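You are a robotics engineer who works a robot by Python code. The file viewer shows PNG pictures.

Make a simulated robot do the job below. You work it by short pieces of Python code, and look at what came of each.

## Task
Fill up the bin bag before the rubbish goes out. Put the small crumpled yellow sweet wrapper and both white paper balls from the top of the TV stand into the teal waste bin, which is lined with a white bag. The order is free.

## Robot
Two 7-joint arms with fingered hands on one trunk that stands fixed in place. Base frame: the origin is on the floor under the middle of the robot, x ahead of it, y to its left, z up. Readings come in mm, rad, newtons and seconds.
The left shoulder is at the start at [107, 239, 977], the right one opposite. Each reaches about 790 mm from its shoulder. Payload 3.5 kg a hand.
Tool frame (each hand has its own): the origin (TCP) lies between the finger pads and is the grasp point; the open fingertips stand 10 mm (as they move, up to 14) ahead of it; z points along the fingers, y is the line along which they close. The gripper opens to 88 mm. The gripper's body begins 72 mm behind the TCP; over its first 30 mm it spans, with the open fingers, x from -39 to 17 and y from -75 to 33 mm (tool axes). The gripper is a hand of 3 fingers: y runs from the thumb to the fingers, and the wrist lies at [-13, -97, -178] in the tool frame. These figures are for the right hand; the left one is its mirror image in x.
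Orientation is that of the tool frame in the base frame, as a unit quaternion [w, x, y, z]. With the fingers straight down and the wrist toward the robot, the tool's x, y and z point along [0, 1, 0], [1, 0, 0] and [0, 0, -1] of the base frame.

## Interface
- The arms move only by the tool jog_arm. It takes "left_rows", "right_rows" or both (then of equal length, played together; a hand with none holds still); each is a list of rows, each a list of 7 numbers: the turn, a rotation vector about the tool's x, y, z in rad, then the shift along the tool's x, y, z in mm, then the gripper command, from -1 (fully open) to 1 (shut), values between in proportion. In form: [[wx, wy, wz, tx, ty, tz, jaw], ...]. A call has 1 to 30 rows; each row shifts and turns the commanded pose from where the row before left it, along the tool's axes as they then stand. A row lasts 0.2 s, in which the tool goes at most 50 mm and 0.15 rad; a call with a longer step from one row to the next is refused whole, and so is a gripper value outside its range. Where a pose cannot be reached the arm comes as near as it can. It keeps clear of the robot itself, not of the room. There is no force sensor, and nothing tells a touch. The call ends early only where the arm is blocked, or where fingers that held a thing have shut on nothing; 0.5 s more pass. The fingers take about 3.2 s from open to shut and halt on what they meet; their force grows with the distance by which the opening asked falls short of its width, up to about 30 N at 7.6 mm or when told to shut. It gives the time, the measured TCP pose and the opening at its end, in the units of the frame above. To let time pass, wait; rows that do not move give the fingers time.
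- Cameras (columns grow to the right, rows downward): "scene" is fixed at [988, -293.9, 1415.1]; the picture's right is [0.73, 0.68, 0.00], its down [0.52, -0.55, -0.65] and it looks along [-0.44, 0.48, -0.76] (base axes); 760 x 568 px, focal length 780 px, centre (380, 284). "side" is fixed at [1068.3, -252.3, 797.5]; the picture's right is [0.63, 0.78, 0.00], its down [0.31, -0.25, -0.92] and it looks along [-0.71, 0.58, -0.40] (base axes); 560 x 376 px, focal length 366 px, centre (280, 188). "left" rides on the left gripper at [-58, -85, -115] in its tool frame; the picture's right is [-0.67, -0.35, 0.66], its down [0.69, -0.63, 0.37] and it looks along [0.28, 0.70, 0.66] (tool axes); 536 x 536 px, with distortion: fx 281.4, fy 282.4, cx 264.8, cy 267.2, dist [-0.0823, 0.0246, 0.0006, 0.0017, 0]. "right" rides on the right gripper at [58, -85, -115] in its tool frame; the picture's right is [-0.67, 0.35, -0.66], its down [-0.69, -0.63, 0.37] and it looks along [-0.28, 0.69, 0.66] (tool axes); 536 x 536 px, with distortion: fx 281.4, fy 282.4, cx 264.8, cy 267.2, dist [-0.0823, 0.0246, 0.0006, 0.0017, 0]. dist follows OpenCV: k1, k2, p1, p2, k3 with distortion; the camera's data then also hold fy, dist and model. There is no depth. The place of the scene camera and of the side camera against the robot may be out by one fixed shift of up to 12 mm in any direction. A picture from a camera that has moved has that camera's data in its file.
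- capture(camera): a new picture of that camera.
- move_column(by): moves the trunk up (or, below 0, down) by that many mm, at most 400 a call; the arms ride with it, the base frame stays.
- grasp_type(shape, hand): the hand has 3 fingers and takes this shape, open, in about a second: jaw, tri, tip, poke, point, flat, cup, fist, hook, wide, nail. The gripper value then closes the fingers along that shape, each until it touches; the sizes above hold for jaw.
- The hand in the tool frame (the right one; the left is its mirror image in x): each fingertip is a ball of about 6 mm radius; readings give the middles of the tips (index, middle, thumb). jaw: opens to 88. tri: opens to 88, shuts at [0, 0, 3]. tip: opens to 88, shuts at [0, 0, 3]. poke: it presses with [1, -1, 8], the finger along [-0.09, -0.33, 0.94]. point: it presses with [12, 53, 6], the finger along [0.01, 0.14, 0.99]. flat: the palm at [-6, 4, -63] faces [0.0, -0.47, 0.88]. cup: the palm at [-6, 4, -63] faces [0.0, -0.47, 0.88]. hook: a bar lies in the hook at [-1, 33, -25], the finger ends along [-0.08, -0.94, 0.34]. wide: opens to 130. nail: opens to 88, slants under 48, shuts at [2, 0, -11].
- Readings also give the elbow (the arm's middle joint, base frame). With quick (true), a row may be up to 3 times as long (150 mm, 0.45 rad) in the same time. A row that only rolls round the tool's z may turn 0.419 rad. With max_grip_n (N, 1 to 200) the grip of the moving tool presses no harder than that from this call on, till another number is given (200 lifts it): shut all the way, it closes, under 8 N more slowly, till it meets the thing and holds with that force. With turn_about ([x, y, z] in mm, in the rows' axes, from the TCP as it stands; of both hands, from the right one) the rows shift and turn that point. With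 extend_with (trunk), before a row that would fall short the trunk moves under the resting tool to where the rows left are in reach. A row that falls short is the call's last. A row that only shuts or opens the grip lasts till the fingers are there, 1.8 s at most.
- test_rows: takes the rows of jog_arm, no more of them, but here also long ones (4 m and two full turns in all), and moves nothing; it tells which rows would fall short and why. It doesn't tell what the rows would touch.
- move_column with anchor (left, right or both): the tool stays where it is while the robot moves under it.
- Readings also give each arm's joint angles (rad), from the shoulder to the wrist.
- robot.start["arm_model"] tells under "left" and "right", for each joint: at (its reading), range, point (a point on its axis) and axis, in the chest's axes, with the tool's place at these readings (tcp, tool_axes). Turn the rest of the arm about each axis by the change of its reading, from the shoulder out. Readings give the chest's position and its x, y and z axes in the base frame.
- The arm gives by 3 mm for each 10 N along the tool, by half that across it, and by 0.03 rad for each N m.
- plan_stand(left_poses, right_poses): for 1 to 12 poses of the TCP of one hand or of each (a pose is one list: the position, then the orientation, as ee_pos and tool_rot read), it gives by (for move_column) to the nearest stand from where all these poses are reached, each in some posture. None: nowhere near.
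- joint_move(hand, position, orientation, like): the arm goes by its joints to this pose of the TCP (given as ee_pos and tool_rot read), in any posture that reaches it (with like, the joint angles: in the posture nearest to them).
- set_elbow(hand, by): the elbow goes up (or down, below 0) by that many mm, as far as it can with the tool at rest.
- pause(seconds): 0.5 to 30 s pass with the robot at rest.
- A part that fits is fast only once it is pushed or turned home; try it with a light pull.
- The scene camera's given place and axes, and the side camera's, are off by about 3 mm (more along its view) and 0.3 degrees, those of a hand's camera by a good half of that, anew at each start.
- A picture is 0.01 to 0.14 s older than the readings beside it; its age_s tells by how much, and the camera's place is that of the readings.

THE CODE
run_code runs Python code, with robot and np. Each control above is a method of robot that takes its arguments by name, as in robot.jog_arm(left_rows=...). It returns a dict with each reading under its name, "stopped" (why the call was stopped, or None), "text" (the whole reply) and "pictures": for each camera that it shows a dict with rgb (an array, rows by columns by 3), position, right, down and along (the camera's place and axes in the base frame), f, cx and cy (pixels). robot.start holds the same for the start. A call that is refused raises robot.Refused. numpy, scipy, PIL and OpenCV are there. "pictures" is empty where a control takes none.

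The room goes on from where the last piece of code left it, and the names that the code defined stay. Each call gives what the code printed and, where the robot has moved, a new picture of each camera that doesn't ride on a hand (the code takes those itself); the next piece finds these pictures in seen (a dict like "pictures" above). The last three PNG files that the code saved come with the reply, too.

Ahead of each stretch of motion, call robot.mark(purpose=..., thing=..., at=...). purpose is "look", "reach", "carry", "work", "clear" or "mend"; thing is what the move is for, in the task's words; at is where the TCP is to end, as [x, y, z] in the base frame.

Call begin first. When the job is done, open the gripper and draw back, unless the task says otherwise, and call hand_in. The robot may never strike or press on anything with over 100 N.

Request:
begin()

```text
The code runs in /workdir/runs/start0.
t: 0.0
left_ee_pos: [325.5, 429.0, 665.7]
left_tool_rot: [0.0, 0.707, 0.707, -0.001]
left_opening: 87.7
left_shape: jaw
left_fingertips: [[-5.4, 49.0, 2.3], [9.1, 50.3, 2.9], [-0.2, -50.4, 1.1]]
left_joint angles: [-0.684, 0.979, 0.559, 2.398, 1.112, -0.911, 0.602]
left_elbow: [-53.7, 486.7, 906.6]
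right_ee_pos: [556.9, 57.6, 757.1]
right_tool_rot: [0.0, 0.707, 0.707, -0.001]
right_opening: 87.8
right_shape: jaw
right_fingertips: [[5.4, 49.6, 1.3], [-8.5, 49.9, 2.9], [-0.1, -50.3, 2.0]]
right_joint angles: [2.007, 0.531, -1.566, 1.752, -2.67, 1.667, -1.861]
right_elbow: [441.7, -233.9, 1013.9]
trunk travel left (down, up): [-77.0, 377.0]
chest position: [83.6, 0.8, 982.0]
chest axes: [[0.9302, -0.0006, -0.3669], [0.0, 1.0, -0.0016], [0.3669, 0.0015, 0.9302]]
at 0 s; pictures: scene, side
```

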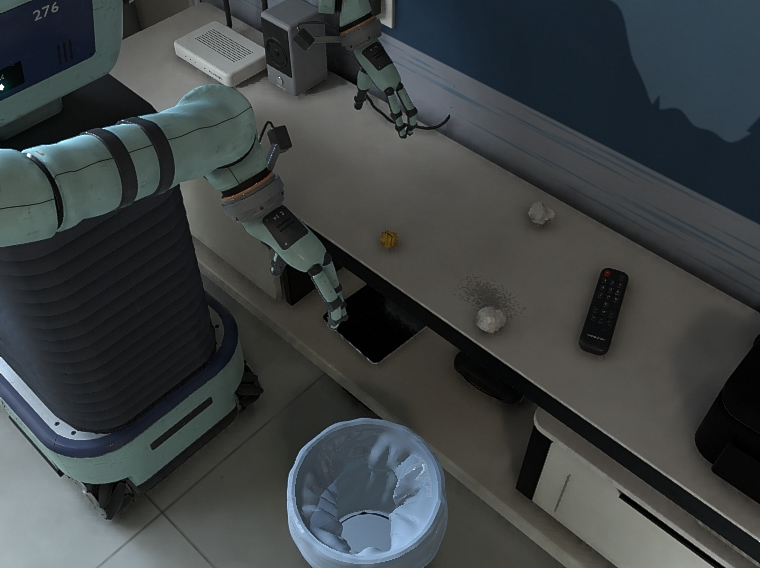

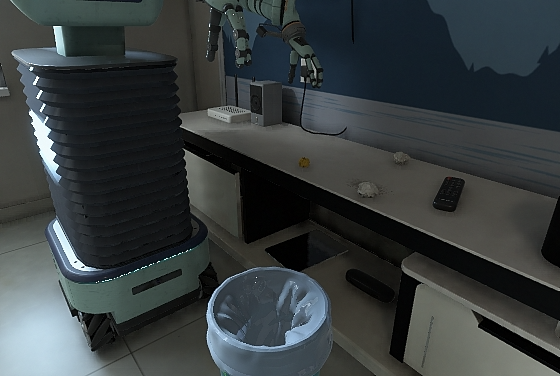

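```python
from PIL import Image
import cv2, json
S=robot.start
print({k:(v if k not in('pictures',) else list(v.keys())) for k,v in S.items()})
for c,p in S['pictures'].items():
    print(c,{k:v for k,v in p.items() if k!='rgb'})
P={}
for c in ['scene','side','left','right']:
    r=robot.capture(camera=c)
    P[c]=r['pictures'][c]
    print(c,{k:v for k,v in P[c].items() if k!='rgb'})
def up(im,box,s,gam=0.7):
    a=im[box[1]:box[3],box[0]:box[2]]
    a=(255*(a/255.)**gam).astype(np.uint8)
    return cv2.resize(a,None,fx=s,fy=s,interpolation=cv2.INTER_CUBIC)
Image.fromarray(up(P['scene']['rgb'],(350,170,650,370),4)).save('a.png')
Image.fromarray(up(P['side']['rgb'],(270,130,480,230),6)).save('b.png')
Image.fromarray(np.hstack([up(P[c]['rgb'],(0,0,536,536),1.5) for c in ('left','right')])).save('c.png')
```

```text
{'stopped': None, 'text': 't: 0.0\nleft_ee_pos: [325.5, 429.0, 665.7]\nleft_tool_rot: [0.0, 0.707, 0.707, -0.001]\nleft_opening: 87.7\nleft_shape: jaw\nleft_fingertips: [[-5.4, 49.0, 2.3], [9.1, 50.3, 2.9], [-0.2, -50.4, 1.1]]\nleft_joint angles: [-0.684, 0.979, 0.559, 2.398, 1.112, -0.911, 0.602]\nleft_elbow: [-53.7, 486.7, 906.6]\nright_ee_pos: [556.9, 57.6, 757.1]\nright_tool_rot: [0.0, 0.707, 0.707, -0.001]\nright_opening: 87.8\nright_shape: jaw\nright_fingertips: [[5.4, 49.6, 1.3], [-8.5, 49.9, 2.9], [-0.1, -50.3, 2.0]]\nright_joint angles: [2.007, 0.531, -1.566, 1.752, -2.67, 1.667, -1.861]\nright_elbow: [441.7, -233.9, 1013.9]\ntrunk travel left (down, up): [-77.0, 377.0]\nchest position: [83.6, 0.8, 982.0]\nchest axes: [[0.9302, -0.0006, -0.3669], [0.0, 1.0, -0.0016], [0.3669, 0.0015, 0.9302]]', 't': 0.0, 'left_ee_pos': [325.5, 429.0, 665.7], 'left_tool_rot': [0.0, 0.707, 0.707, -0.001], 'left_opening': 87.7, 'left_shape': 'jaw', 'left_fingertips': [[-5.4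, 49.0, 2.3], [9.1, 50.3, 2.9], [-0.2, -50.4, 1.1]], 'left_joint angles': [-0.684, 0.979, 0.559, 2.398, 1.112, -0.911, 0.602], 'left_elbow': [-53.7, 486.7, 906.6], 'right_ee_pos': [556.9, 57.6, 757.1], 'right_tool_rot': [0.0, 0.707, 0.707, -0.001], 'right_opening': 87.8, 'right_shape': 'jaw', 'right_fingertips': [[5.4, 49.6, 1.3], [-8.5, 49.9, 2.9], [-0.1, -50.3, 2.0]], 'right_joint angles': [2.007, 0.531, -1.566, 1.752, -2.67, 1.667, -1.861], 'right_elbow': [441.7, -233.9, 1013.9], 'trunk travel left (down, up)': [-77.0, 377.0], 'chest position': [83.6, 0.8, 982.0], 'chest axes': [[0.9302, -0.0006, -0.3669], [0.0, 1.0, -0.0016], [0.3669, 0.0015, 0.9302]], 'pictures': ['scene', 'right', 'left', 'side'], 'arm_model': {'left': {'at': [-0.6833, 0.97948, 0.55833, 2.39738, 1.11195, -0.91141, 0.60266], 'range': [[-1.15192, 2.96706], [-0.40143, 2.56563], [-2.56563, 2.56563], [0.03491, 2.51327], [-2.86234, 2.86234], [-2.86234, 2.86234], [-3.00197, 3.00197]], 'point': [[36.0, 171.4, 0.5], [23.4, 237.5, 4.8], [-20.9, 307.8, -30.5], [-99.1, 485.8, -117.0], [-3.5, 488.3, -109.9], [180.9, 439.6, -72.3], [227.9, 439.7, -100.9]], 'axis': [[0.0017, -0.9549, -0.297], [0.7776, 0.188, -0.6001], [0.4902, -0.7789, 0.3912], [0.0779, -0.4078, -0.9097], [-0.9487, 0.2502, -0.1935], [-0.6826, -0.713, -0.1604], [-0.8542, -0.0008, 0.52]], 'slides': [False, False, False, False, False, False, False], 'tcp': [336.6, 427.1, -201.8], 'tool_axes': [[0.0002, 1.0, 0.0018], [0.9294, -0.0008, 0.3692], [0.3692, 0.0016, -0.9294]]}, 'right': {'at': [2.00678, 0.53093, -1.56556, 1.75214, -2.67, 1.66609, -1.86035], 'range': [[-1.15192, 2.96706], [-0.40143, 2.56563], [-2.56563, 2.56563], [0.03491, 2.51327], [-2.86234, 2.86234], [-2.86234, 2.86234], [-3.00197, 3.00197]], 'point': [[36.2, -174.6, -0.1], [54.2, -233.7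, 27.0], [133.8, -242.5, 68.8], [325.4, -235.3, 161.1], [355.4, -145.0, 148.6], [363.8, 42.0, 96.3], [410.8, 42.2, 67.7]], 'axis': [[-0.0005, -0.9558, 0.2941], [0.4256, -0.2663, -0.8648], [0.8808, -0.0974, 0.4634], [-0.4267, 0.2613, 0.8658], [0.0432, 0.9622, -0.2691], [-0.0046, 0.2492, -0.9684], [0.8542, 0.0021, -0.52]], 'slides': [False, False, False, False, False, False, False], 'tcp': [519.5, 55.2, -33.1], 'tool_axes': [[-0.0012, 1.0, 0.002], [0.9293, 0.0004, 0.3692], [0.3692, 0.0023, -0.9294]]}}}
scene {'position': array([ 988. , -293.9, 1415.1]), 'right': array([0.7315, 0.6818, 0.    ]), 'down': array([ 0.5172, -0.5549, -0.6516]), 'along': array([-0.4442,  0.4767, -0.7586]), 'f': 780.3, 'cx': 380.0, 'cy': 284.0, 'age_s': 0.103}
right {'position': array([471.9, 116.5, 872.1]), 'right': array([ 0.3507, -0.6688,  0.6555]), 'down': array([-0.6288, -0.6868, -0.3644]), 'along': array([ 0.694 , -0.2844, -0.6615]), 'f': 281.4, 'cx': 264.8, 'cy': 267.2, 'fy': 282.4, 'dist': array([-0.0823,  0.0246,  0.0006,  0.0017,  0.    ]), 'model': 'radial', 'age_s': 0.116}
left {'position': array([240.7, 371.6, 781.8]), 'right': array([-0.3502, -0.6709, -0.6536]), 'down': array([-0.629 ,  0.6855, -0.3666]), 'along': array([ 0.694 ,  0.2828, -0.6621]), 'f': 281.4, 'cx': 264.8, 'cy': 267.2, 'fy': 282.4, 'dist': array([-0.0823,  0.0246,  0.0006,  0.0017,  0.    ]), 'model': 'radial', 'age_s': 0.127}
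side {'position': array([1068.3, -252.3,  797.5]), 'right': array([0.6309, 0.7758, 0.    ]), 'down': array([ 0.3078, -0.2503, -0.9179]), 'along': array([-0.7122,  0.5792, -0.3967]), 'f': 366.2, 'cx': 280.0, 'cy': 188.0, 'age_s': 0.12}
scene {'position': array([ 988. , -293.9, 1415.1]), 'right': array([0.7315, 0.6818, 0.    ]), 'down': array([ 0.5172, -0.5549, -0.6516]), 'along': array([-0.4442,  0.4767, -0.7586]), 'f': 780.3, 'cx': 380.0, 'cy': 284.0, 'age_s': 0.103}
side {'position': array([1068.3, -252.3,  797.5]), 'right': array([0.6309, 0.7758, 0.    ]), 'down': array([ 0.3078, -0.2503, -0.9179]), 'along': array([-0.7122,  0.5792, -0.3967]), 'f': 366.2, 'cx': 280.0, 'cy': 188.0, 'age_s': 0.12}
left {'position': array([240.7, 371.6, 781.8]), 'right': array([-0.3502, -0.6709, -0.6536]), 'down': array([-0.629 ,  0.6855, -0.3666]), 'along': array([ 0.694 ,  0.2828, -0.6621]), 'f': 281.4, 'cx': 264.8, 'cy': 267.2, 'fy': 282.4, 'dist': array([-0.0823,  0.0246,  0.0006,  0.0017,  0.    ]), 'model': 'radial', 'age_s': 0.127}
right {'position': array([471.9, 116.5, 872.1]), 'right': array([ 0.3507, -0.6688,  0.6555]), 'down': array([-0.6288, -0.6868, -0.3644]), 'along': array([ 0.694 , -0.2844, -0.6615]), 'f': 281.4, 'cx': 264.8, 'cy': 267.2, 'fy': 282.4, 'dist': array([-0.0823,  0.0246,  0.0006,  0.0017,  0.    ]), 'model': 'radial', 'age_s': 0.116}
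at 0 s; pictures: a.png, b.png, c.png
```

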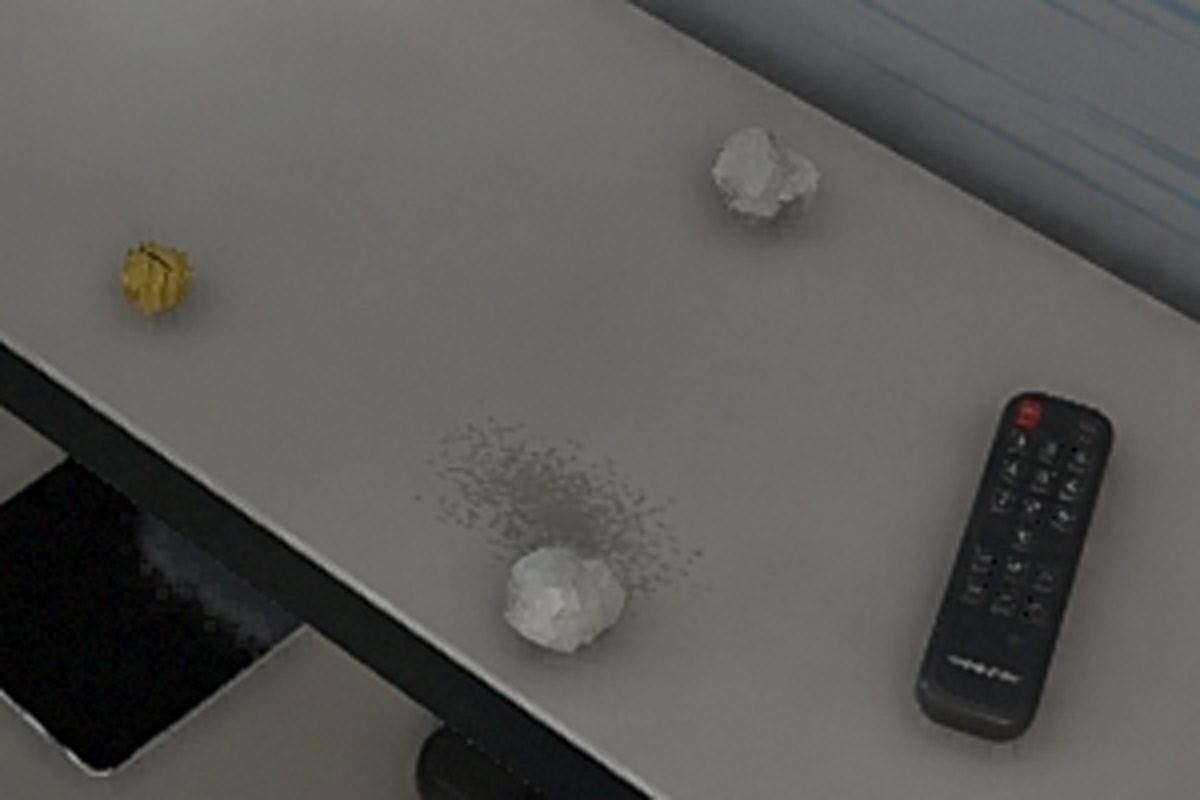

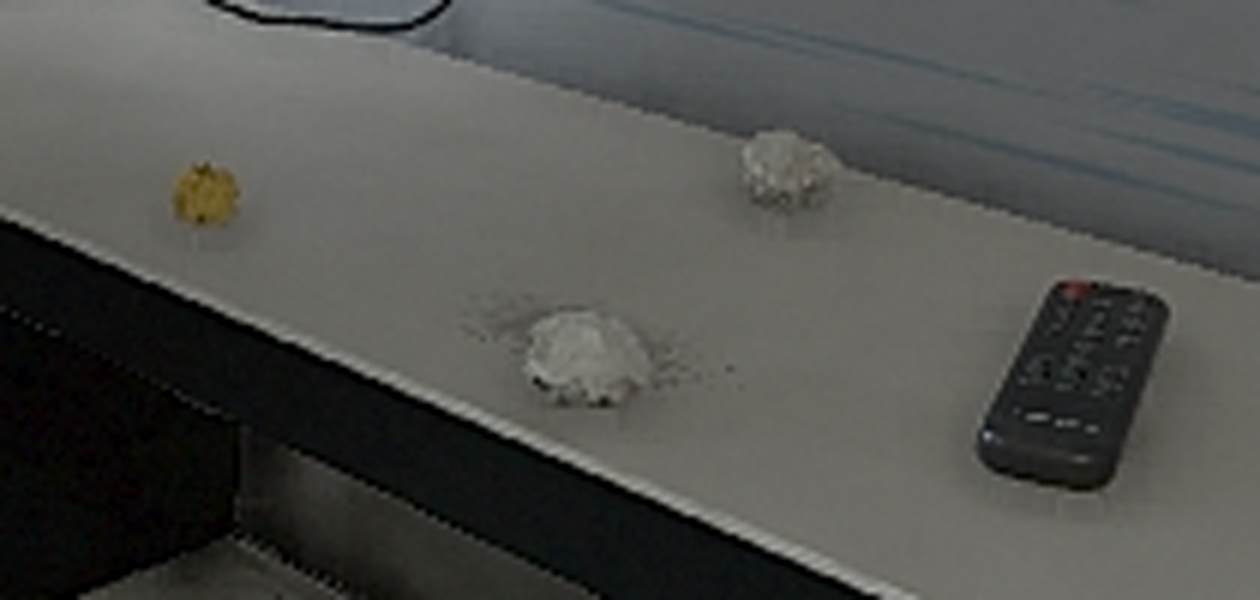

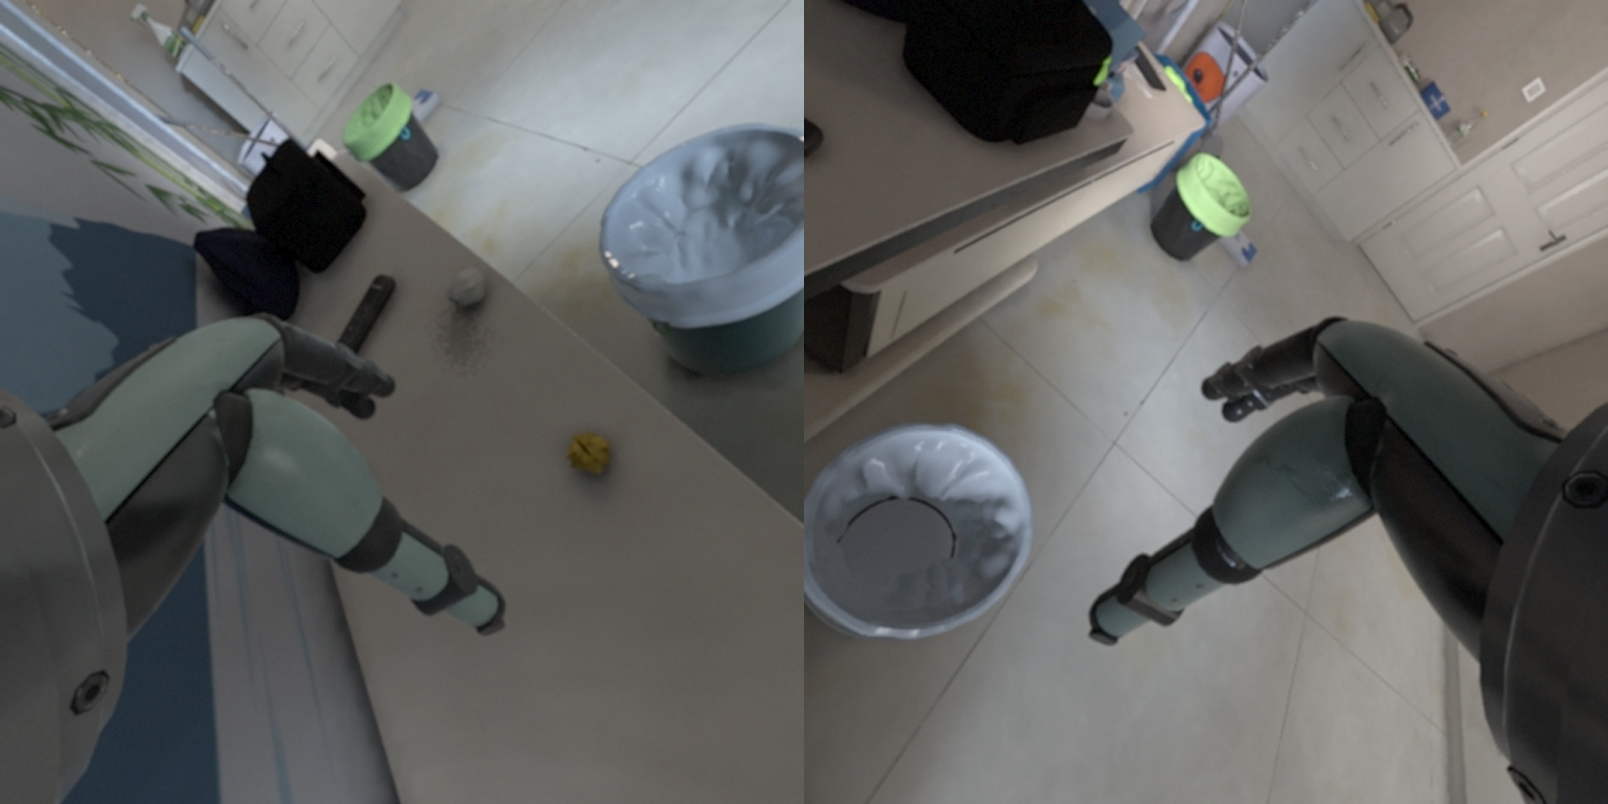

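```python
def ray(p,u,v):
    if 'dist' in p:
        K=np.array([[p['f'],0,p['cx']],[0,p['fy'],p['cy']],[0,0,1]])
        x,y=cv2.undistortPointsIter(np.array([[[u,v]]],float),K,np.array(p['dist']),None,None,(3,100,1e-9))[0,0]
    else:
        x,y=(u-p['cx'])/p['f'],(v-p['cy'])/p['f']
    d=x*np.array(p['right'])+y*np.array(p['down'])+np.array(p['along'])
    return np.array(p['position']),d/np.linalg.norm(d)
def proj(p,X):
    X=np.atleast_2d(X)-p['position']
    c=np.stack([X@p['right'],X@p['down'],X@p['along']],1)
    if 'dist' in p:
        K=np.array([[p['f'],0,p['cx']],[0,p['fy'],p['cy']],[0,0,1]])
        return cv2.projectPoints(c,np.zeros(3),np.zeros(3),K,np.array(p['dist']))[0][:,0]
    return c[:,:2]/c[:,2:]*p['f']+[p['cx'],p['cy']]
def tri(rs):
    A=np.zeros((3,3));b=np.zeros(3)
    for o,d in rs:
        M=np.eye(3)-np.outer(d,d);A+=M;b+=M@o
    X=np.linalg.solve(A,b)
    return X.round(1),[round(float(np.linalg.norm(np.cross(X-o,d))),1) for o,d in rs]
def onz(p,u,v,z):
    o,d=ray(p,u,v);return o+d*(z-o[2])/d[2]
sc=lambda u,v:ray(P['scene'],350+(u+.5)/4-.5,170+(v+.5)/4-.5)
si=lambda u,v:ray(P['side'],270+(u+.5)/6-.5,130+(v+.5)/6-.5)
le=lambda u,v:ray(P['left'],(u+.5)/1.5-.5,(v+.5)/1.5-.5)
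ri=lambda u,v:ray(P['right'],(u-804+.5)/1.5-.5,(v+.5)/1.5-.5)
print('wr',tri([sc(157,278),si(206,194)]),tri([sc(157,278),si(206,194),le(589,453)]))
print('b1',tri([sc(564,598),si(588,357)]),tri([sc(564,598),si(588,357),le(467,288)]))
print('b2',tri([sc(764,175),si(789,170)]))
print('red',tri([sc(1029,413),si(1075,290)]))
Image.fromarray(up(P['scene']['rgb'],(270,400,470,568),5)).save('a.png')
Image.fromarray(up(P['side']['rgb'],(190,250,350,376),6)).save('b.png')
Image.fromarray(up(P['left']['rgb'],(260,130,460,330),5)).save('c.png')
```

```text
wr (array([379. , 387. , 468.6]), [3.7, 3.7]) (array([379.8, 387.8, 469.1]), [5.0, 2.5, 2.6])
b1 (array([611.6, 364.1, 473.5]), [3.7, 3.7]) (array([611. , 365.3, 472.7]), [3.9, 3.6, 0.4])
b2 (array([533.1, 606.6, 473.8]), [4.1, 4.1])
red (array([691.3, 565.7, 474.3]), [3.9, 3.9])
at 0 s; pictures: a.png, b.png, c.png
```

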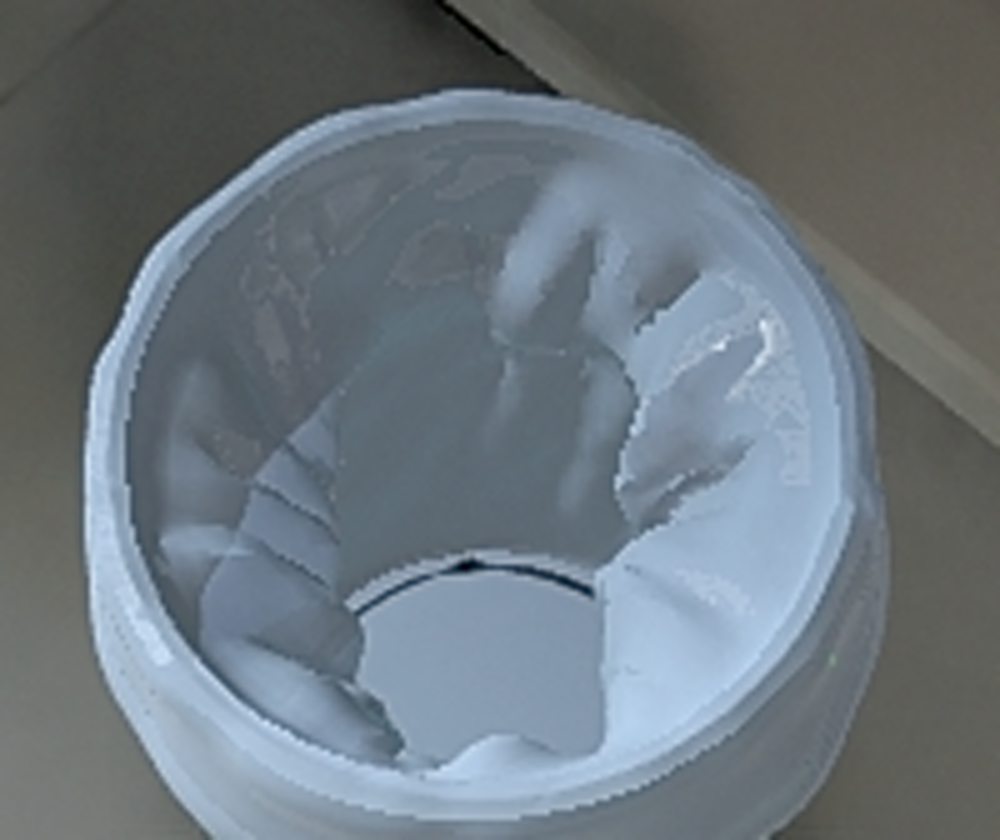

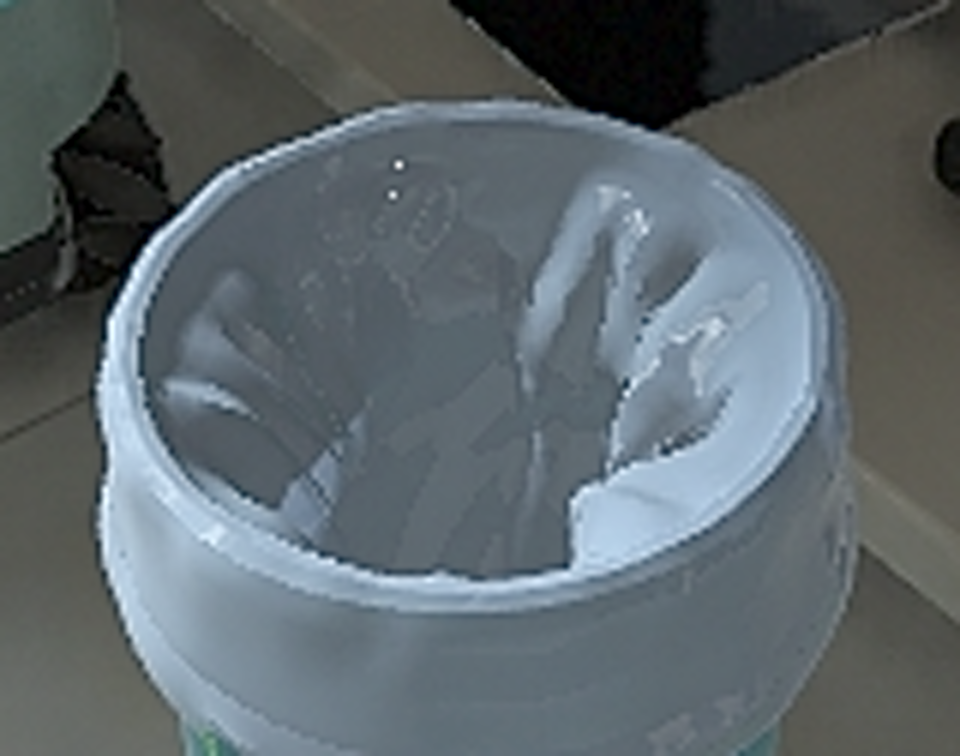

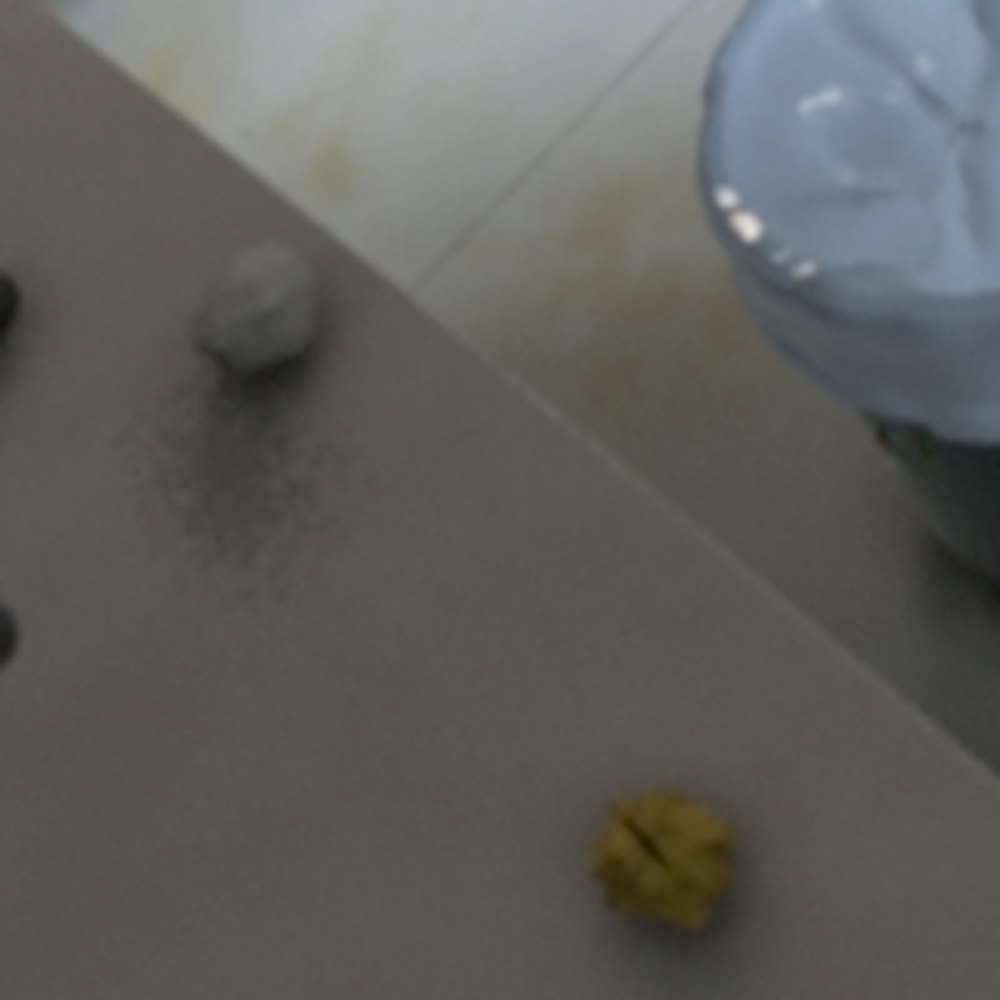

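```python
from scipy.optimize import least_squares
from scipy.spatial.transform import Rotation as Rot, Slerp
rs=[(480,105),(330,135),(175,245),(108,400),(120,590),(210,710),(420,798),(620,770),(780,650),(855,500),(835,340),(720,190),(610,125)]
rd=[(480,112),(330,140),(200,210),(125,340),(160,470),(280,555),(450,595),(650,560),(790,450),(825,350),(780,230),(650,140)]
def pts(z):
    return np.array([onz(P['scene'],270+u/5,400+v/5,z) for u,v in rs]+[onz(P['side'],190+u/6,250+v/6,z) for u,v in rd])
f=least_squares(lambda q:np.linalg.norm(pts(q[2])[:,:2]-q[:2],axis=1)-q[3],[600,50,300,120]);print(f.x,f.fun.round(1))
BIN=f.x
def R_of(q): return Rot.from_quat([q[1],q[2],q[3],q[0]])
def q_of(R): q=R.as_quat();return [q[3],q[0],q[1],q[2]]
def tips(r,h): return R_of(r[h+'_tool_rot']).apply(r[h+'_fingertips'])+r[h+'_ee_pos']
def draw(p,X,box,s,col=(255,0,0),gam=0.7):
    a=up(p['rgb'],box,s,gam).copy()
    for u,v in proj(p,X):
        cv2.circle(a,(int((u-box[0]+.5)*s),int((v-box[1]+.5)*s)),3,col,-1)
    return a
T=np.vstack([tips(S,'left'),tips(S,'right')])
Image.fromarray(draw(P['scene'],T,(250,60,450,350),4)).save('a.png')
Image.fromarray(draw(P['side'],T,(190,20,350,110),7)).save('b.png')
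th=np.linspace(0,6.28,40);C=np.stack([BIN[0]+BIN[3]*np.cos(th),BIN[1]+BIN[3]*np.sin(th),0*th+BIN[2]],1)
Image.fromarray(np.hstack([draw(P[c],np.vstack([C,tips(S,c),[[533,606,474]]]),(0,0,536,536),1.5) for c in ('left','right')])).save('c.png')
for uv in [(350,254.5),(516,369),(508,170),(650,250)]: print(onz(P['scene'],*uv,455))
```

```text
[597.60997143  97.11010111 290.8663678  116.40809046] [-1.   0.5  3.5  3.   6.2  4.7  1.1 -1.7 -3.3 -1.3 -3.2 -4.5 -1.8  0.6
 -3.6 -3.7 -4.1 -3.2 -3.9 -1.2  1.4  2.9  4.4  4.4  3.7]
[344.57592849 322.82378958 455.        ]
[686.67056506 325.37175413 455.        ]
[409.4432694  675.18578713 455.        ]
[707.12345981 674.86179336 455.        ]
at 0 s; pictures: a.png, b.png, c.png
```

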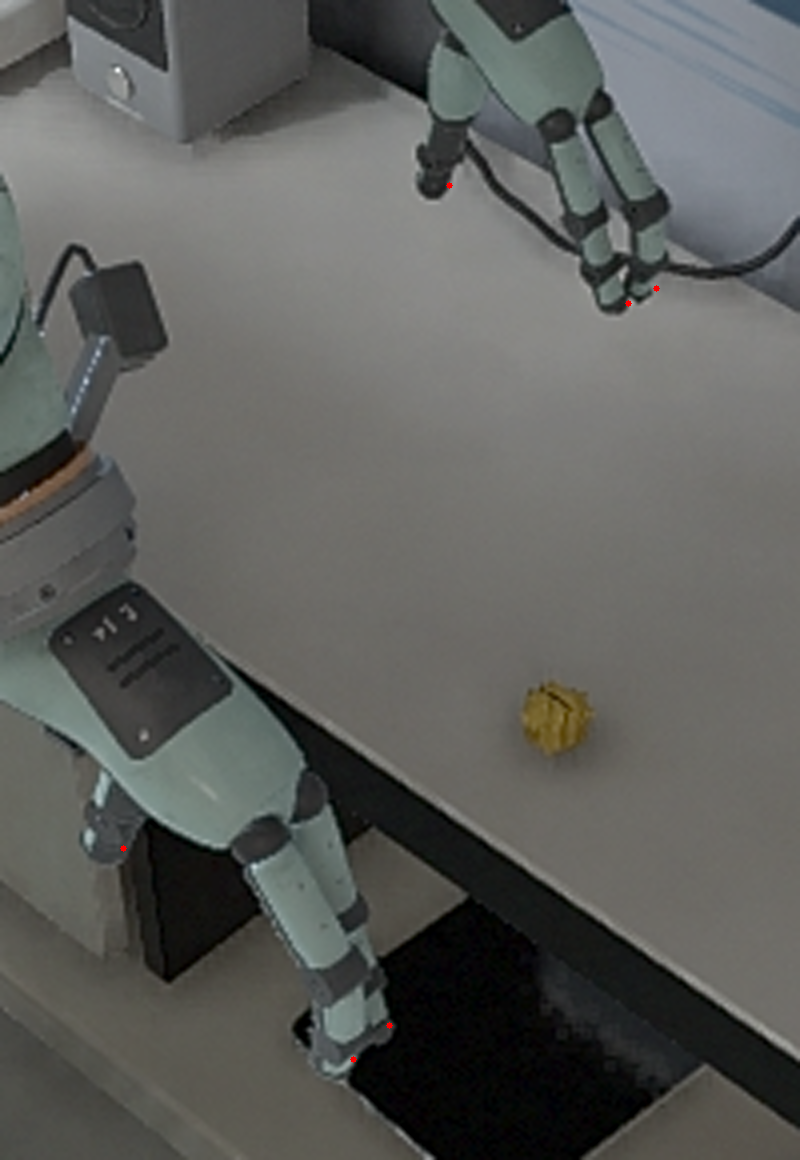

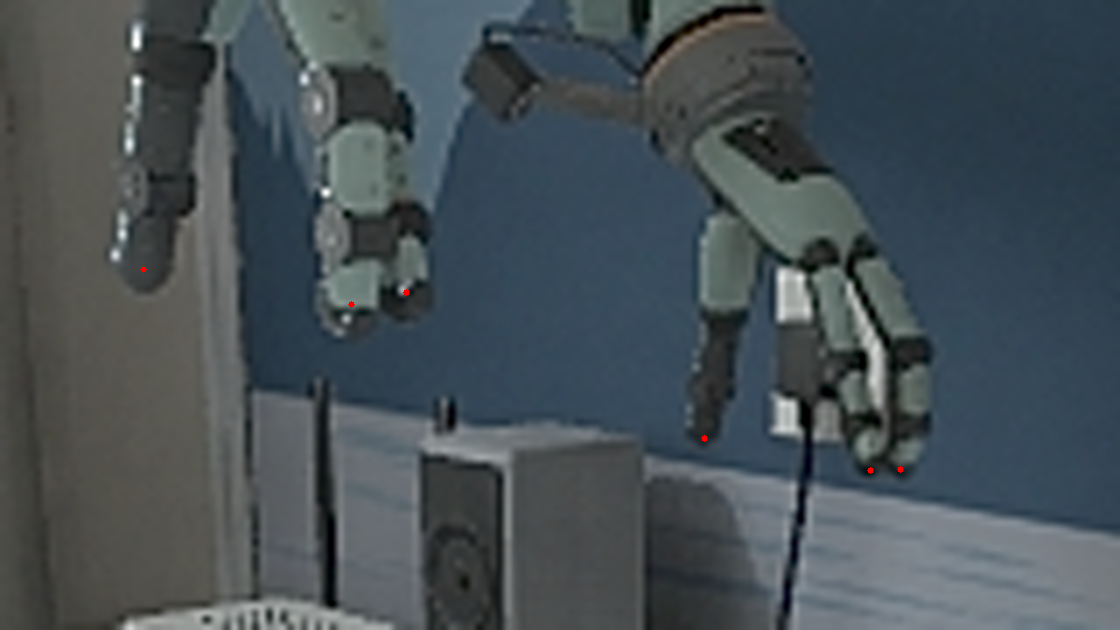

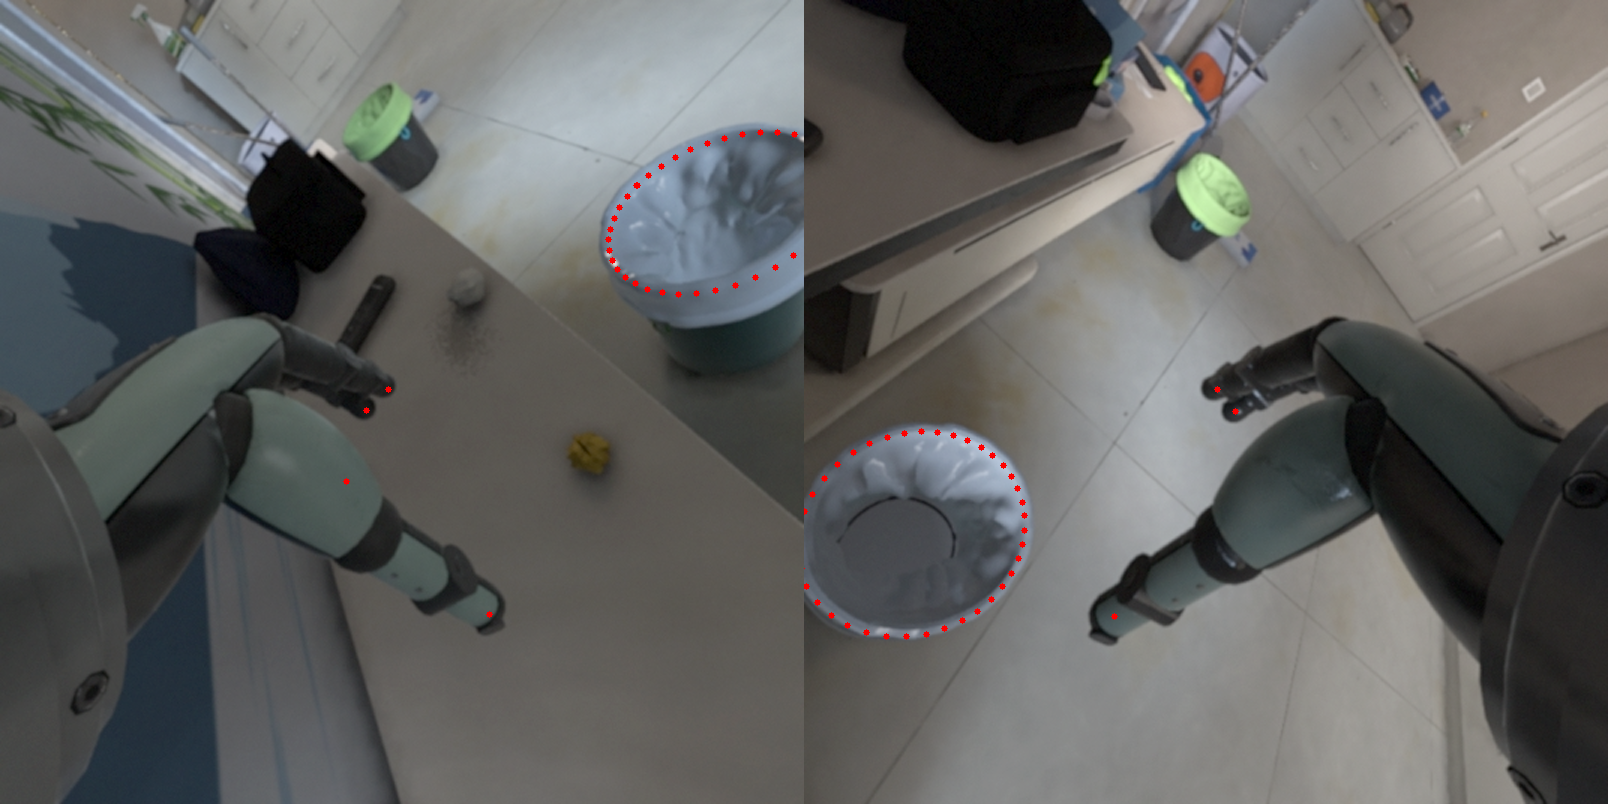

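```python
def pix(box,s): return lambda u,v:(box[0]+(u+.5)/s-.5,box[1]+(v+.5)/s-.5)
a1=pix((350,170),4);b1=pix((270,130),6);c1=pix((260,130),5);a2=pix((250,60),4);b2=pix((190,20),7)
OBS=[('scene',P['scene'],'wr',a1(157,278)),('side',P['side'],'wr',b1(206,194)),('left',P['left'],'wr',c1(665,859)),
('scene',P['scene'],'b1',a1(564,598)),('side',P['side'],'b1',b1(588,358)),('left',P['left'],'b1',c1(258,311)),
('scene',P['scene'],'b2',a1(764,177)),('side',P['side'],'b2',b1(789,170)),
('scene',P['scene'],'red',a1(1029,413)),('side',P['side'],'red',b1(1075,290))]
KN=[('scene',P['scene'],T[2],a2(433,183)),('scene',P['scene'],T[0],a2(613,299)),('scene',P['scene'],T[5],a2(106,845)),('scene',P['scene'],T[4],a2(335,1060)),
('side',P['side'],T[2],b2(705,430)),('side',P['side'],T[0],b2(870,462)),('side',P['side'],T[5],b2(143,271)),('side',P['side'],T[3],b2(405,299)),('side',P['side'],T[4],b2(349,313))]
CI={'scene':0,'side':1,'left':2}
def corr(c,p,x):
    i=CI[c];d=x[3+6*i:9+6*i];A=np.stack([p['right'],p['down'],p['along']],1)
    A2=A@Rot.from_rotvec(d[3:]*1e-3).as_matrix()
    q=dict(p);q['position']=p['position']+A@d[:3]+(x[:3] if i<2 else 0);q['right'],q['down'],q['along']=A2.T
    return q
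def BA():
    names=sorted({o[2] for o in OBS})
    x0=np.concatenate([np.zeros(21)]+[tri([ray(o[1],*o[3]) for o in OBS if o[2]==n])[0] for n in names])
    sig=np.array([5]*3+[2,2,3,4,4,4]*2+[1.2,1.2,2,2.3,2.3,2.3])
    def res(x):
        r=[x[:21]/sig]
        for c,p,n,uv in OBS:
            k=21+3*names.index(n);X=x[k:k+3]
            s=np.hypot(.4,1.2*p['f']/np.linalg.norm(x0[k:k+3]-p['position']))
            r.append((proj(corr(c,p,x),X)[0]-uv)/s)
        for c,p,X,uv in KN: r.append((proj(corr(c,p,x),X)[0]-uv)/1.0)
        return np.concatenate(r)
    f=least_squares(res,x0);sd=np.sqrt(np.diag(np.linalg.inv(f.jac.T@f.jac)))
    out={n:f.x[21+3*i:24+3*i] for i,n in enumerate(names)}
    for i,n in enumerate(names): print(n,out[n].round(1),sd[21+3*i:24+3*i].round(1))
    print(f.x[:21].round(1),'maxres',abs(f.fun).max().round(2))
    return out,f.x[:21]
OB,CX=BA()
R0=R_of([0,.70711,.70711,0])
def Ry(yaw,tilt=0): return Rot.from_euler('z',yaw,degrees=True)*Rot.from_euler('y',-tilt,degrees=True)*R0
def pose(p,R): return [float(v) for v in list(p)+q_of(R)]
ps=[pose([379,387,470],Ry(0)),pose([611,365,474],Ry(10)),pose([533,606,474],Ry(30)),pose([598,97,350],Ry(-15)),pose([598,97,320],Ry(-15)),pose([598,97,290],Ry(-15))]
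for p in ps: print(p[:3],robot.plan_stand(left_poses=[p])['text'])
print(robot.plan_stand(left_poses=ps[:5])['text'])
Image.fromarray(up(P['side']['rgb'],(0,0,560,376),2.5,0.55)).save('a.png')
```

```text
b1 [613.5 365.8 471.8] [1.5 1.6 1.7]
b2 [535.8 608.2 472.1] [2.8 4.7 3.7]
red [693.1 569.6 471.8] [2.3 4.7 3.7]
wr [382.  388.6 467.9] [1.4 1.4 1.8]
[ 0.7  1.   1.8  0.5  0.2  0.4 -1.7  3.7 -0.2 -0.3 -0.6 -0.3 -3.4 -2.1
  2.4  0.1 -0.2 -0.6  0.1 -0.2 -0.5] maxres 0.93
[379.0, 387.0, 470.0] by: 0.0
[611.0, 365.0, 474.0] by: 0.0
[533.0, 606.0, 474.0] by: None
[598.0, 97.0, 350.0] by: None
[598.0, 97.0, 320.0] by: None
[598.0, 97.0, 290.0] by: None
by: None
at 0 s; pictures: scene, side, a.png
```

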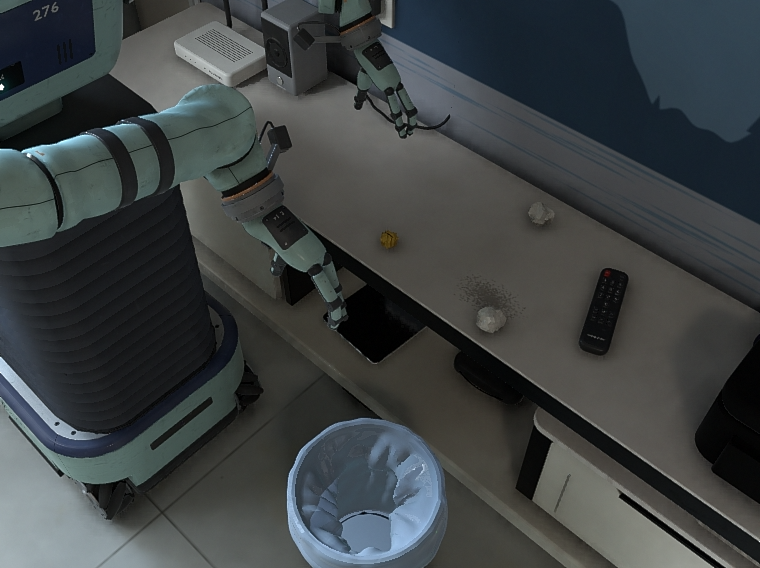

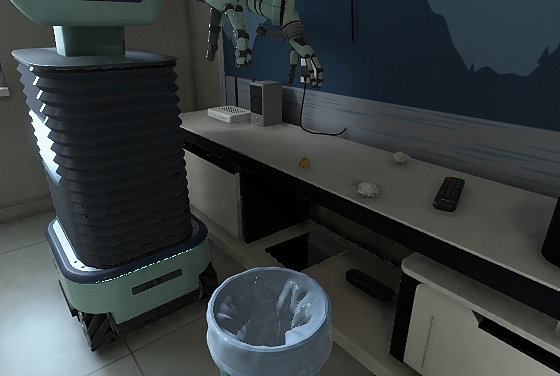

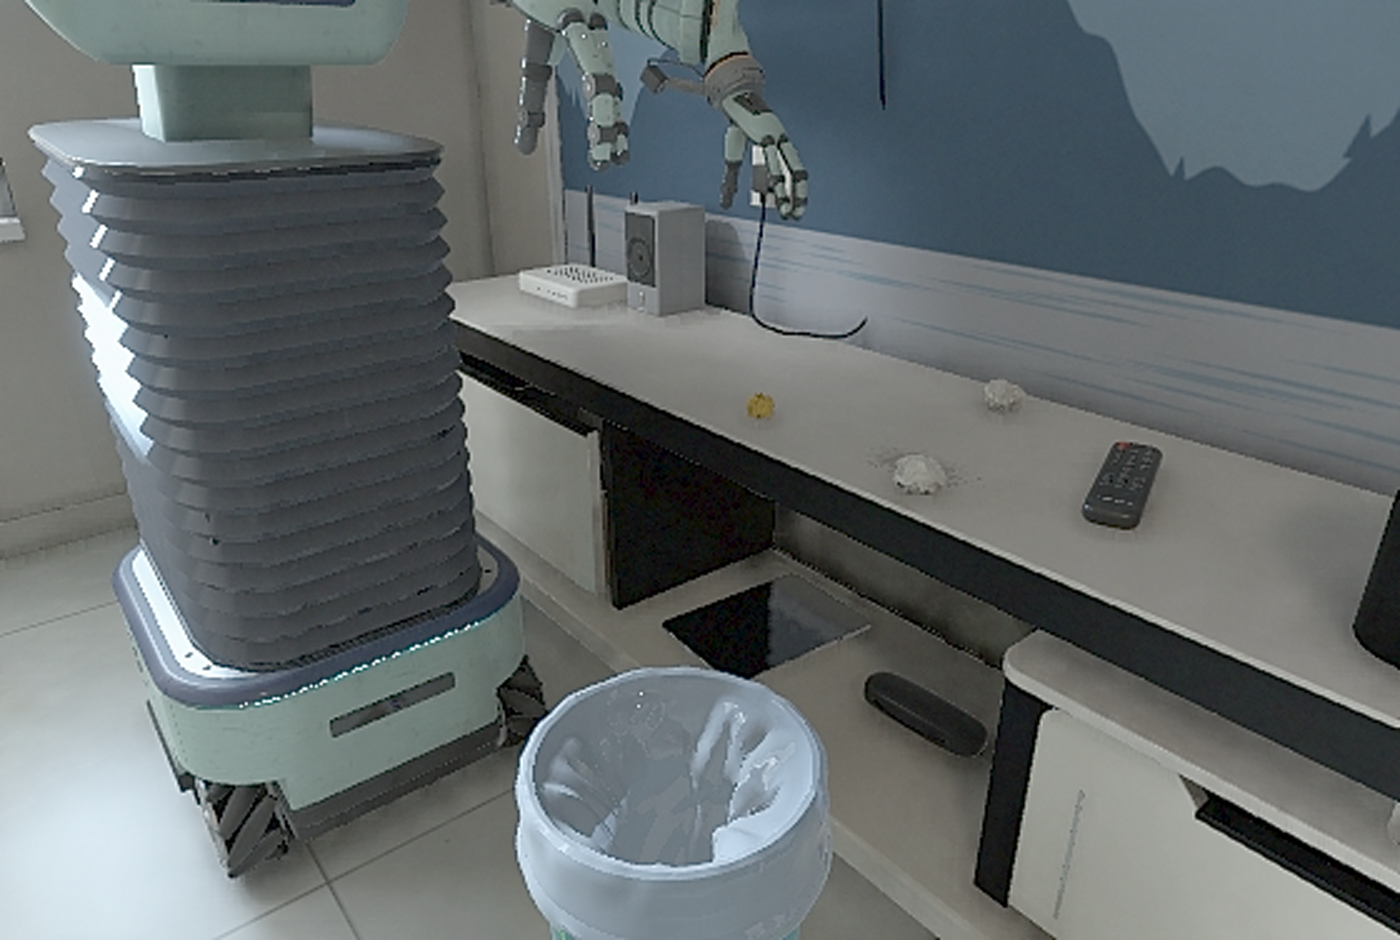

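```python
def ps_(p,R,h='left'): return robot.plan_stand(**{h+'_poses':[pose(p,R)]})['by']
print('b2')
for tilt in (0,5,10,15,20,30):
    print(tilt,[(yaw,ps_([535,608,474],Ry(yaw,tilt))) for yaw in (0,15,30,45,60)])
print('bin')
for z in (450,420,390,360,330):
  for tilt in (0,10,20):
    print(z,tilt,[(yaw,ps_([590,100,z],Ry(yaw,tilt))) for yaw in (-40,-20,0,20)])
def rows_to(p0,Ra,p1,Rb,jaw):
    return [[*(Ra.inv()*Rb).as_rotvec(),*Ra.inv().apply(np.array(p1,float)-p0),jaw]]
p0=np.array(S['left_ee_pos']);Ra=R_of(S['left_tool_rot'])
print(robot.test_rows(left_rows=rows_to(p0,Ra,[535,608,474],Ry(30),-1))['text'])
print(robot.test_rows(left_rows=rows_to(p0,Ra,[450,300,520],Ra,-1)+rows_to([450,300,520],Ra,[598,97,350],Ry(-15),-1))['text'])
```

```text
b2
0 [(0, None), (15, None), (30, None), (45, None), (60, None)]
5 [(0, None), (15, None), (30, None), (45, None), (60, None)]
10 [(0, None), (15, None), (30, None), (45, 0.0), (60, None)]
15 [(0, None), (15, None), (30, 0.0), (45, 0.0), (60, 0.0)]
20 [(0, None), (15, None), (30, 0.0), (45, 0.0), (60, 0.0)]
30 [(0, None), (15, None), (30, None), (45, 0.0), (60, None)]
bin
450 0 [(-40, 0.0), (-20, 0.0), (0, 0.0), (20, 0.0)]
450 10 [(-40, 0.0), (-20, 0.0), (0, 0.0), (20, 0.0)]
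450 20 [(-40, 0.0), (-20, 0.0), (0, 0.0), (20, 0.0)]
420 0 [(-40, None), (-20, 0.0), (0, 0.0), (20, None)]
420 10 [(-40, None), (-20, 0.0), (0, 0.0), (20, None)]
420 20 [(-40, None), (-20, 0.0), (0, 0.0), (20, None)]
390 0 [(-40, None), (-20, None), (0, None), (20, None)]
390 10 [(-40, None), (-20, None), (0, None), (20, None)]
390 20 [(-40, None), (-20, None), (0, None), (20, None)]
360 0 [(-40, None), (-20, None), (0, None), (20, None)]
360 10 [(-40, None), (-20, None), (0, None), (20, None)]
360 20 [(-40, None), (-20, None), (0, None), (20, None)]
330 0 [(-40, None), (-20, None), (0, None), (20, None)]
330 10 [(-40, None), (-20, None), (0, None), (20, None)]
330 20 [(-40, None), (-20, None), (0, None), (20, None)]
every row is in reach
left fingertips at the last pose, as now bent (base frame): [[579.0, 628.0, 475.0], [573.0, 640.0, 474.0], [491.0, 583.0, 476.0]]
every row is in reach
left fingertips at the last pose, as now bent (base frame): [[643.0, 79.0, 351.0], [647.0, 92.0, 350.0], [548.0, 110.0, 352.0]]
at 0 s; pictures: scene, side
```

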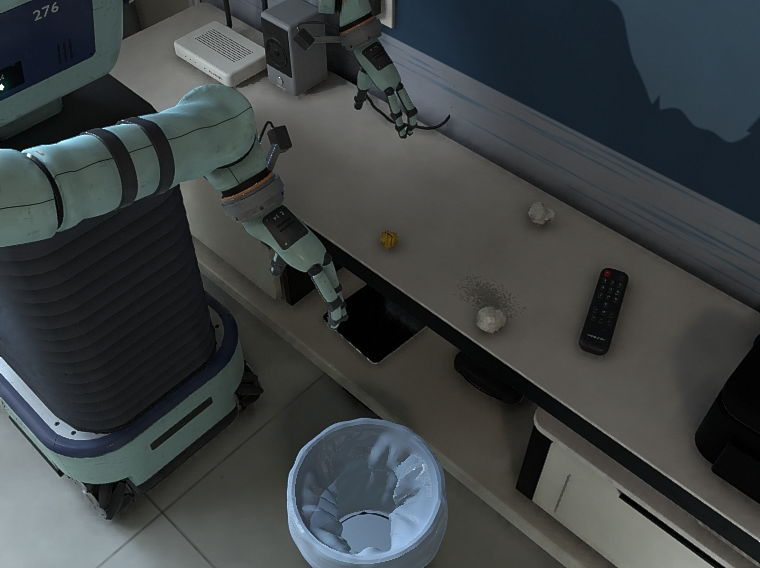

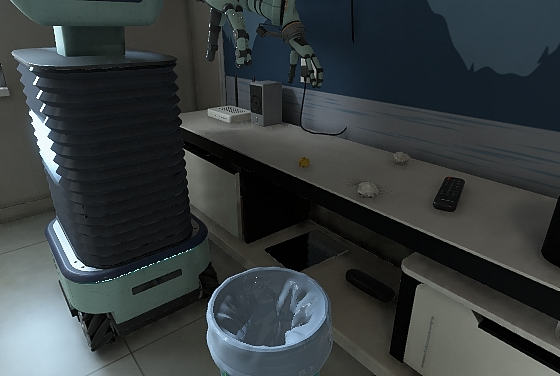

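```python
for z in (340,320,300,280):
  for tilt in (0,10):
    print(z,tilt,robot.test_rows(left_rows=rows_to(p0,Ra,[450,300,520],Ra,-1)+rows_to([450,300,520],Ra,[595,97,z],Ry(-15,tilt),-1))['text'])
print(robot.test_rows(left_rows=rows_to(p0,Ra,[545,618,455],Ry(30),-1)))
```

```text
340 0 every row is in reach
left fingertips at the last pose, as now bent (base frame): [[640.0, 79.0, 341.0], [644.0, 92.0, 340.0], [545.0, 110.0, 342.0]]
340 10 every row is in reach
left fingertips at the last pose, as now bent (base frame): [[639.0, 79.0, 349.0], [644.0, 93.0, 349.0], [546.0, 110.0, 333.0]]
320 0 left hand would fall short: row 2 (row 2: the arm is stretched; short by 18.0 mm and 0.017 rad; the last pose is in reach with the trunk moved by -50.0 mm; with extend_with the robot looks for a place from which the rows are in reach)
left fingertips at the last pose, as now bent (base frame): [[640.0, 79.0, 321.0], [644.0, 92.0, 320.0], [545.0, 110.0, 322.0]]
320 10 left hand would fall short: row 2 (row 2: the arm is stretched; short by 17.0 mm and 0.017 rad; the last pose is in reach with the trunk moved by -50.0 mm; with extend_with the robot looks for a place from which the rows are in reach)
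left fingertips at the last pose, as now bent (base frame): [[639.0, 79.0, 329.0], [644.0, 93.0, 329.0], [546.0, 109.0, 313.0]]
300 0 left hand would fall short: row 2 (row 2: the arm is stretched; short by 35.0 mm and 0.035 rad; the last pose is in reach with the trunk moved by -50.0 mm; with extend_with the robot looks for a place from which the rows are in reach)
left fingertips at the last pose, as now bent (base frame): [[640.0, 79.0, 301.0], [644.0, 92.0, 300.0], [545.0, 110.0, 302.0]]
300 10 left hand would fall short: row 2 (row 2: the arm is stretched; short by 34.0 mm and 0.035 rad; the last pose is in reach with the trunk moved by -50.0 mm; with extend_with the robot looks for a place from which the rows are in reach)
left fingertips at the last pose, as now bent (base frame): [[639.0, 79.0, 309.0], [644.0, 93.0, 309.0], [546.0, 109.0, 293.0]]
280 0 left hand would fall short: row 2 (row 2: the arm is stretched; short by 53.0 mm and 0.035 rad; the last pose is in reach with the trunk moved by -50.0 mm; with extend_with the robot looks for a place from which the rows are in reach)
left fingertips at the last pose, as now bent (base frame): [[640.0, 79.0, 281.0], [644.0, 92.0, 280.0], [545.0, 110.0, 282.0]]
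280 10 left hand would fall short: row 2 (row 2: the arm is stretched; short by 54.0 mm and 0.052 rad; the last pose is in reach with the trunk moved by -50.0 mm; with extend_with the robot looks for a place from which the rows are in reach)
left fingertips at the last pose, as now bent (base frame): [[639.0, 79.0, 289.0], [644.0, 92.0, 289.0], [546.0, 109.0, 273.0]]
{'stopped': None, 'text': 'every row is in reach\nleft fingertips at the last pose, as now bent (base frame): [[589.0, 638.0, 456.0], [583.0, 650.0, 455.0], [501.0, 593.0, 457.0]]', 'every row is in reach': '', 'left fingertips at the last pose, as now bent (base frame)': [[589.0, 638.0, 456.0], [583.0, 650.0, 455.0], [501.0, 593.0, 457.0]], 'pictures': {}}
at 0 s; pictures: scene, side
```

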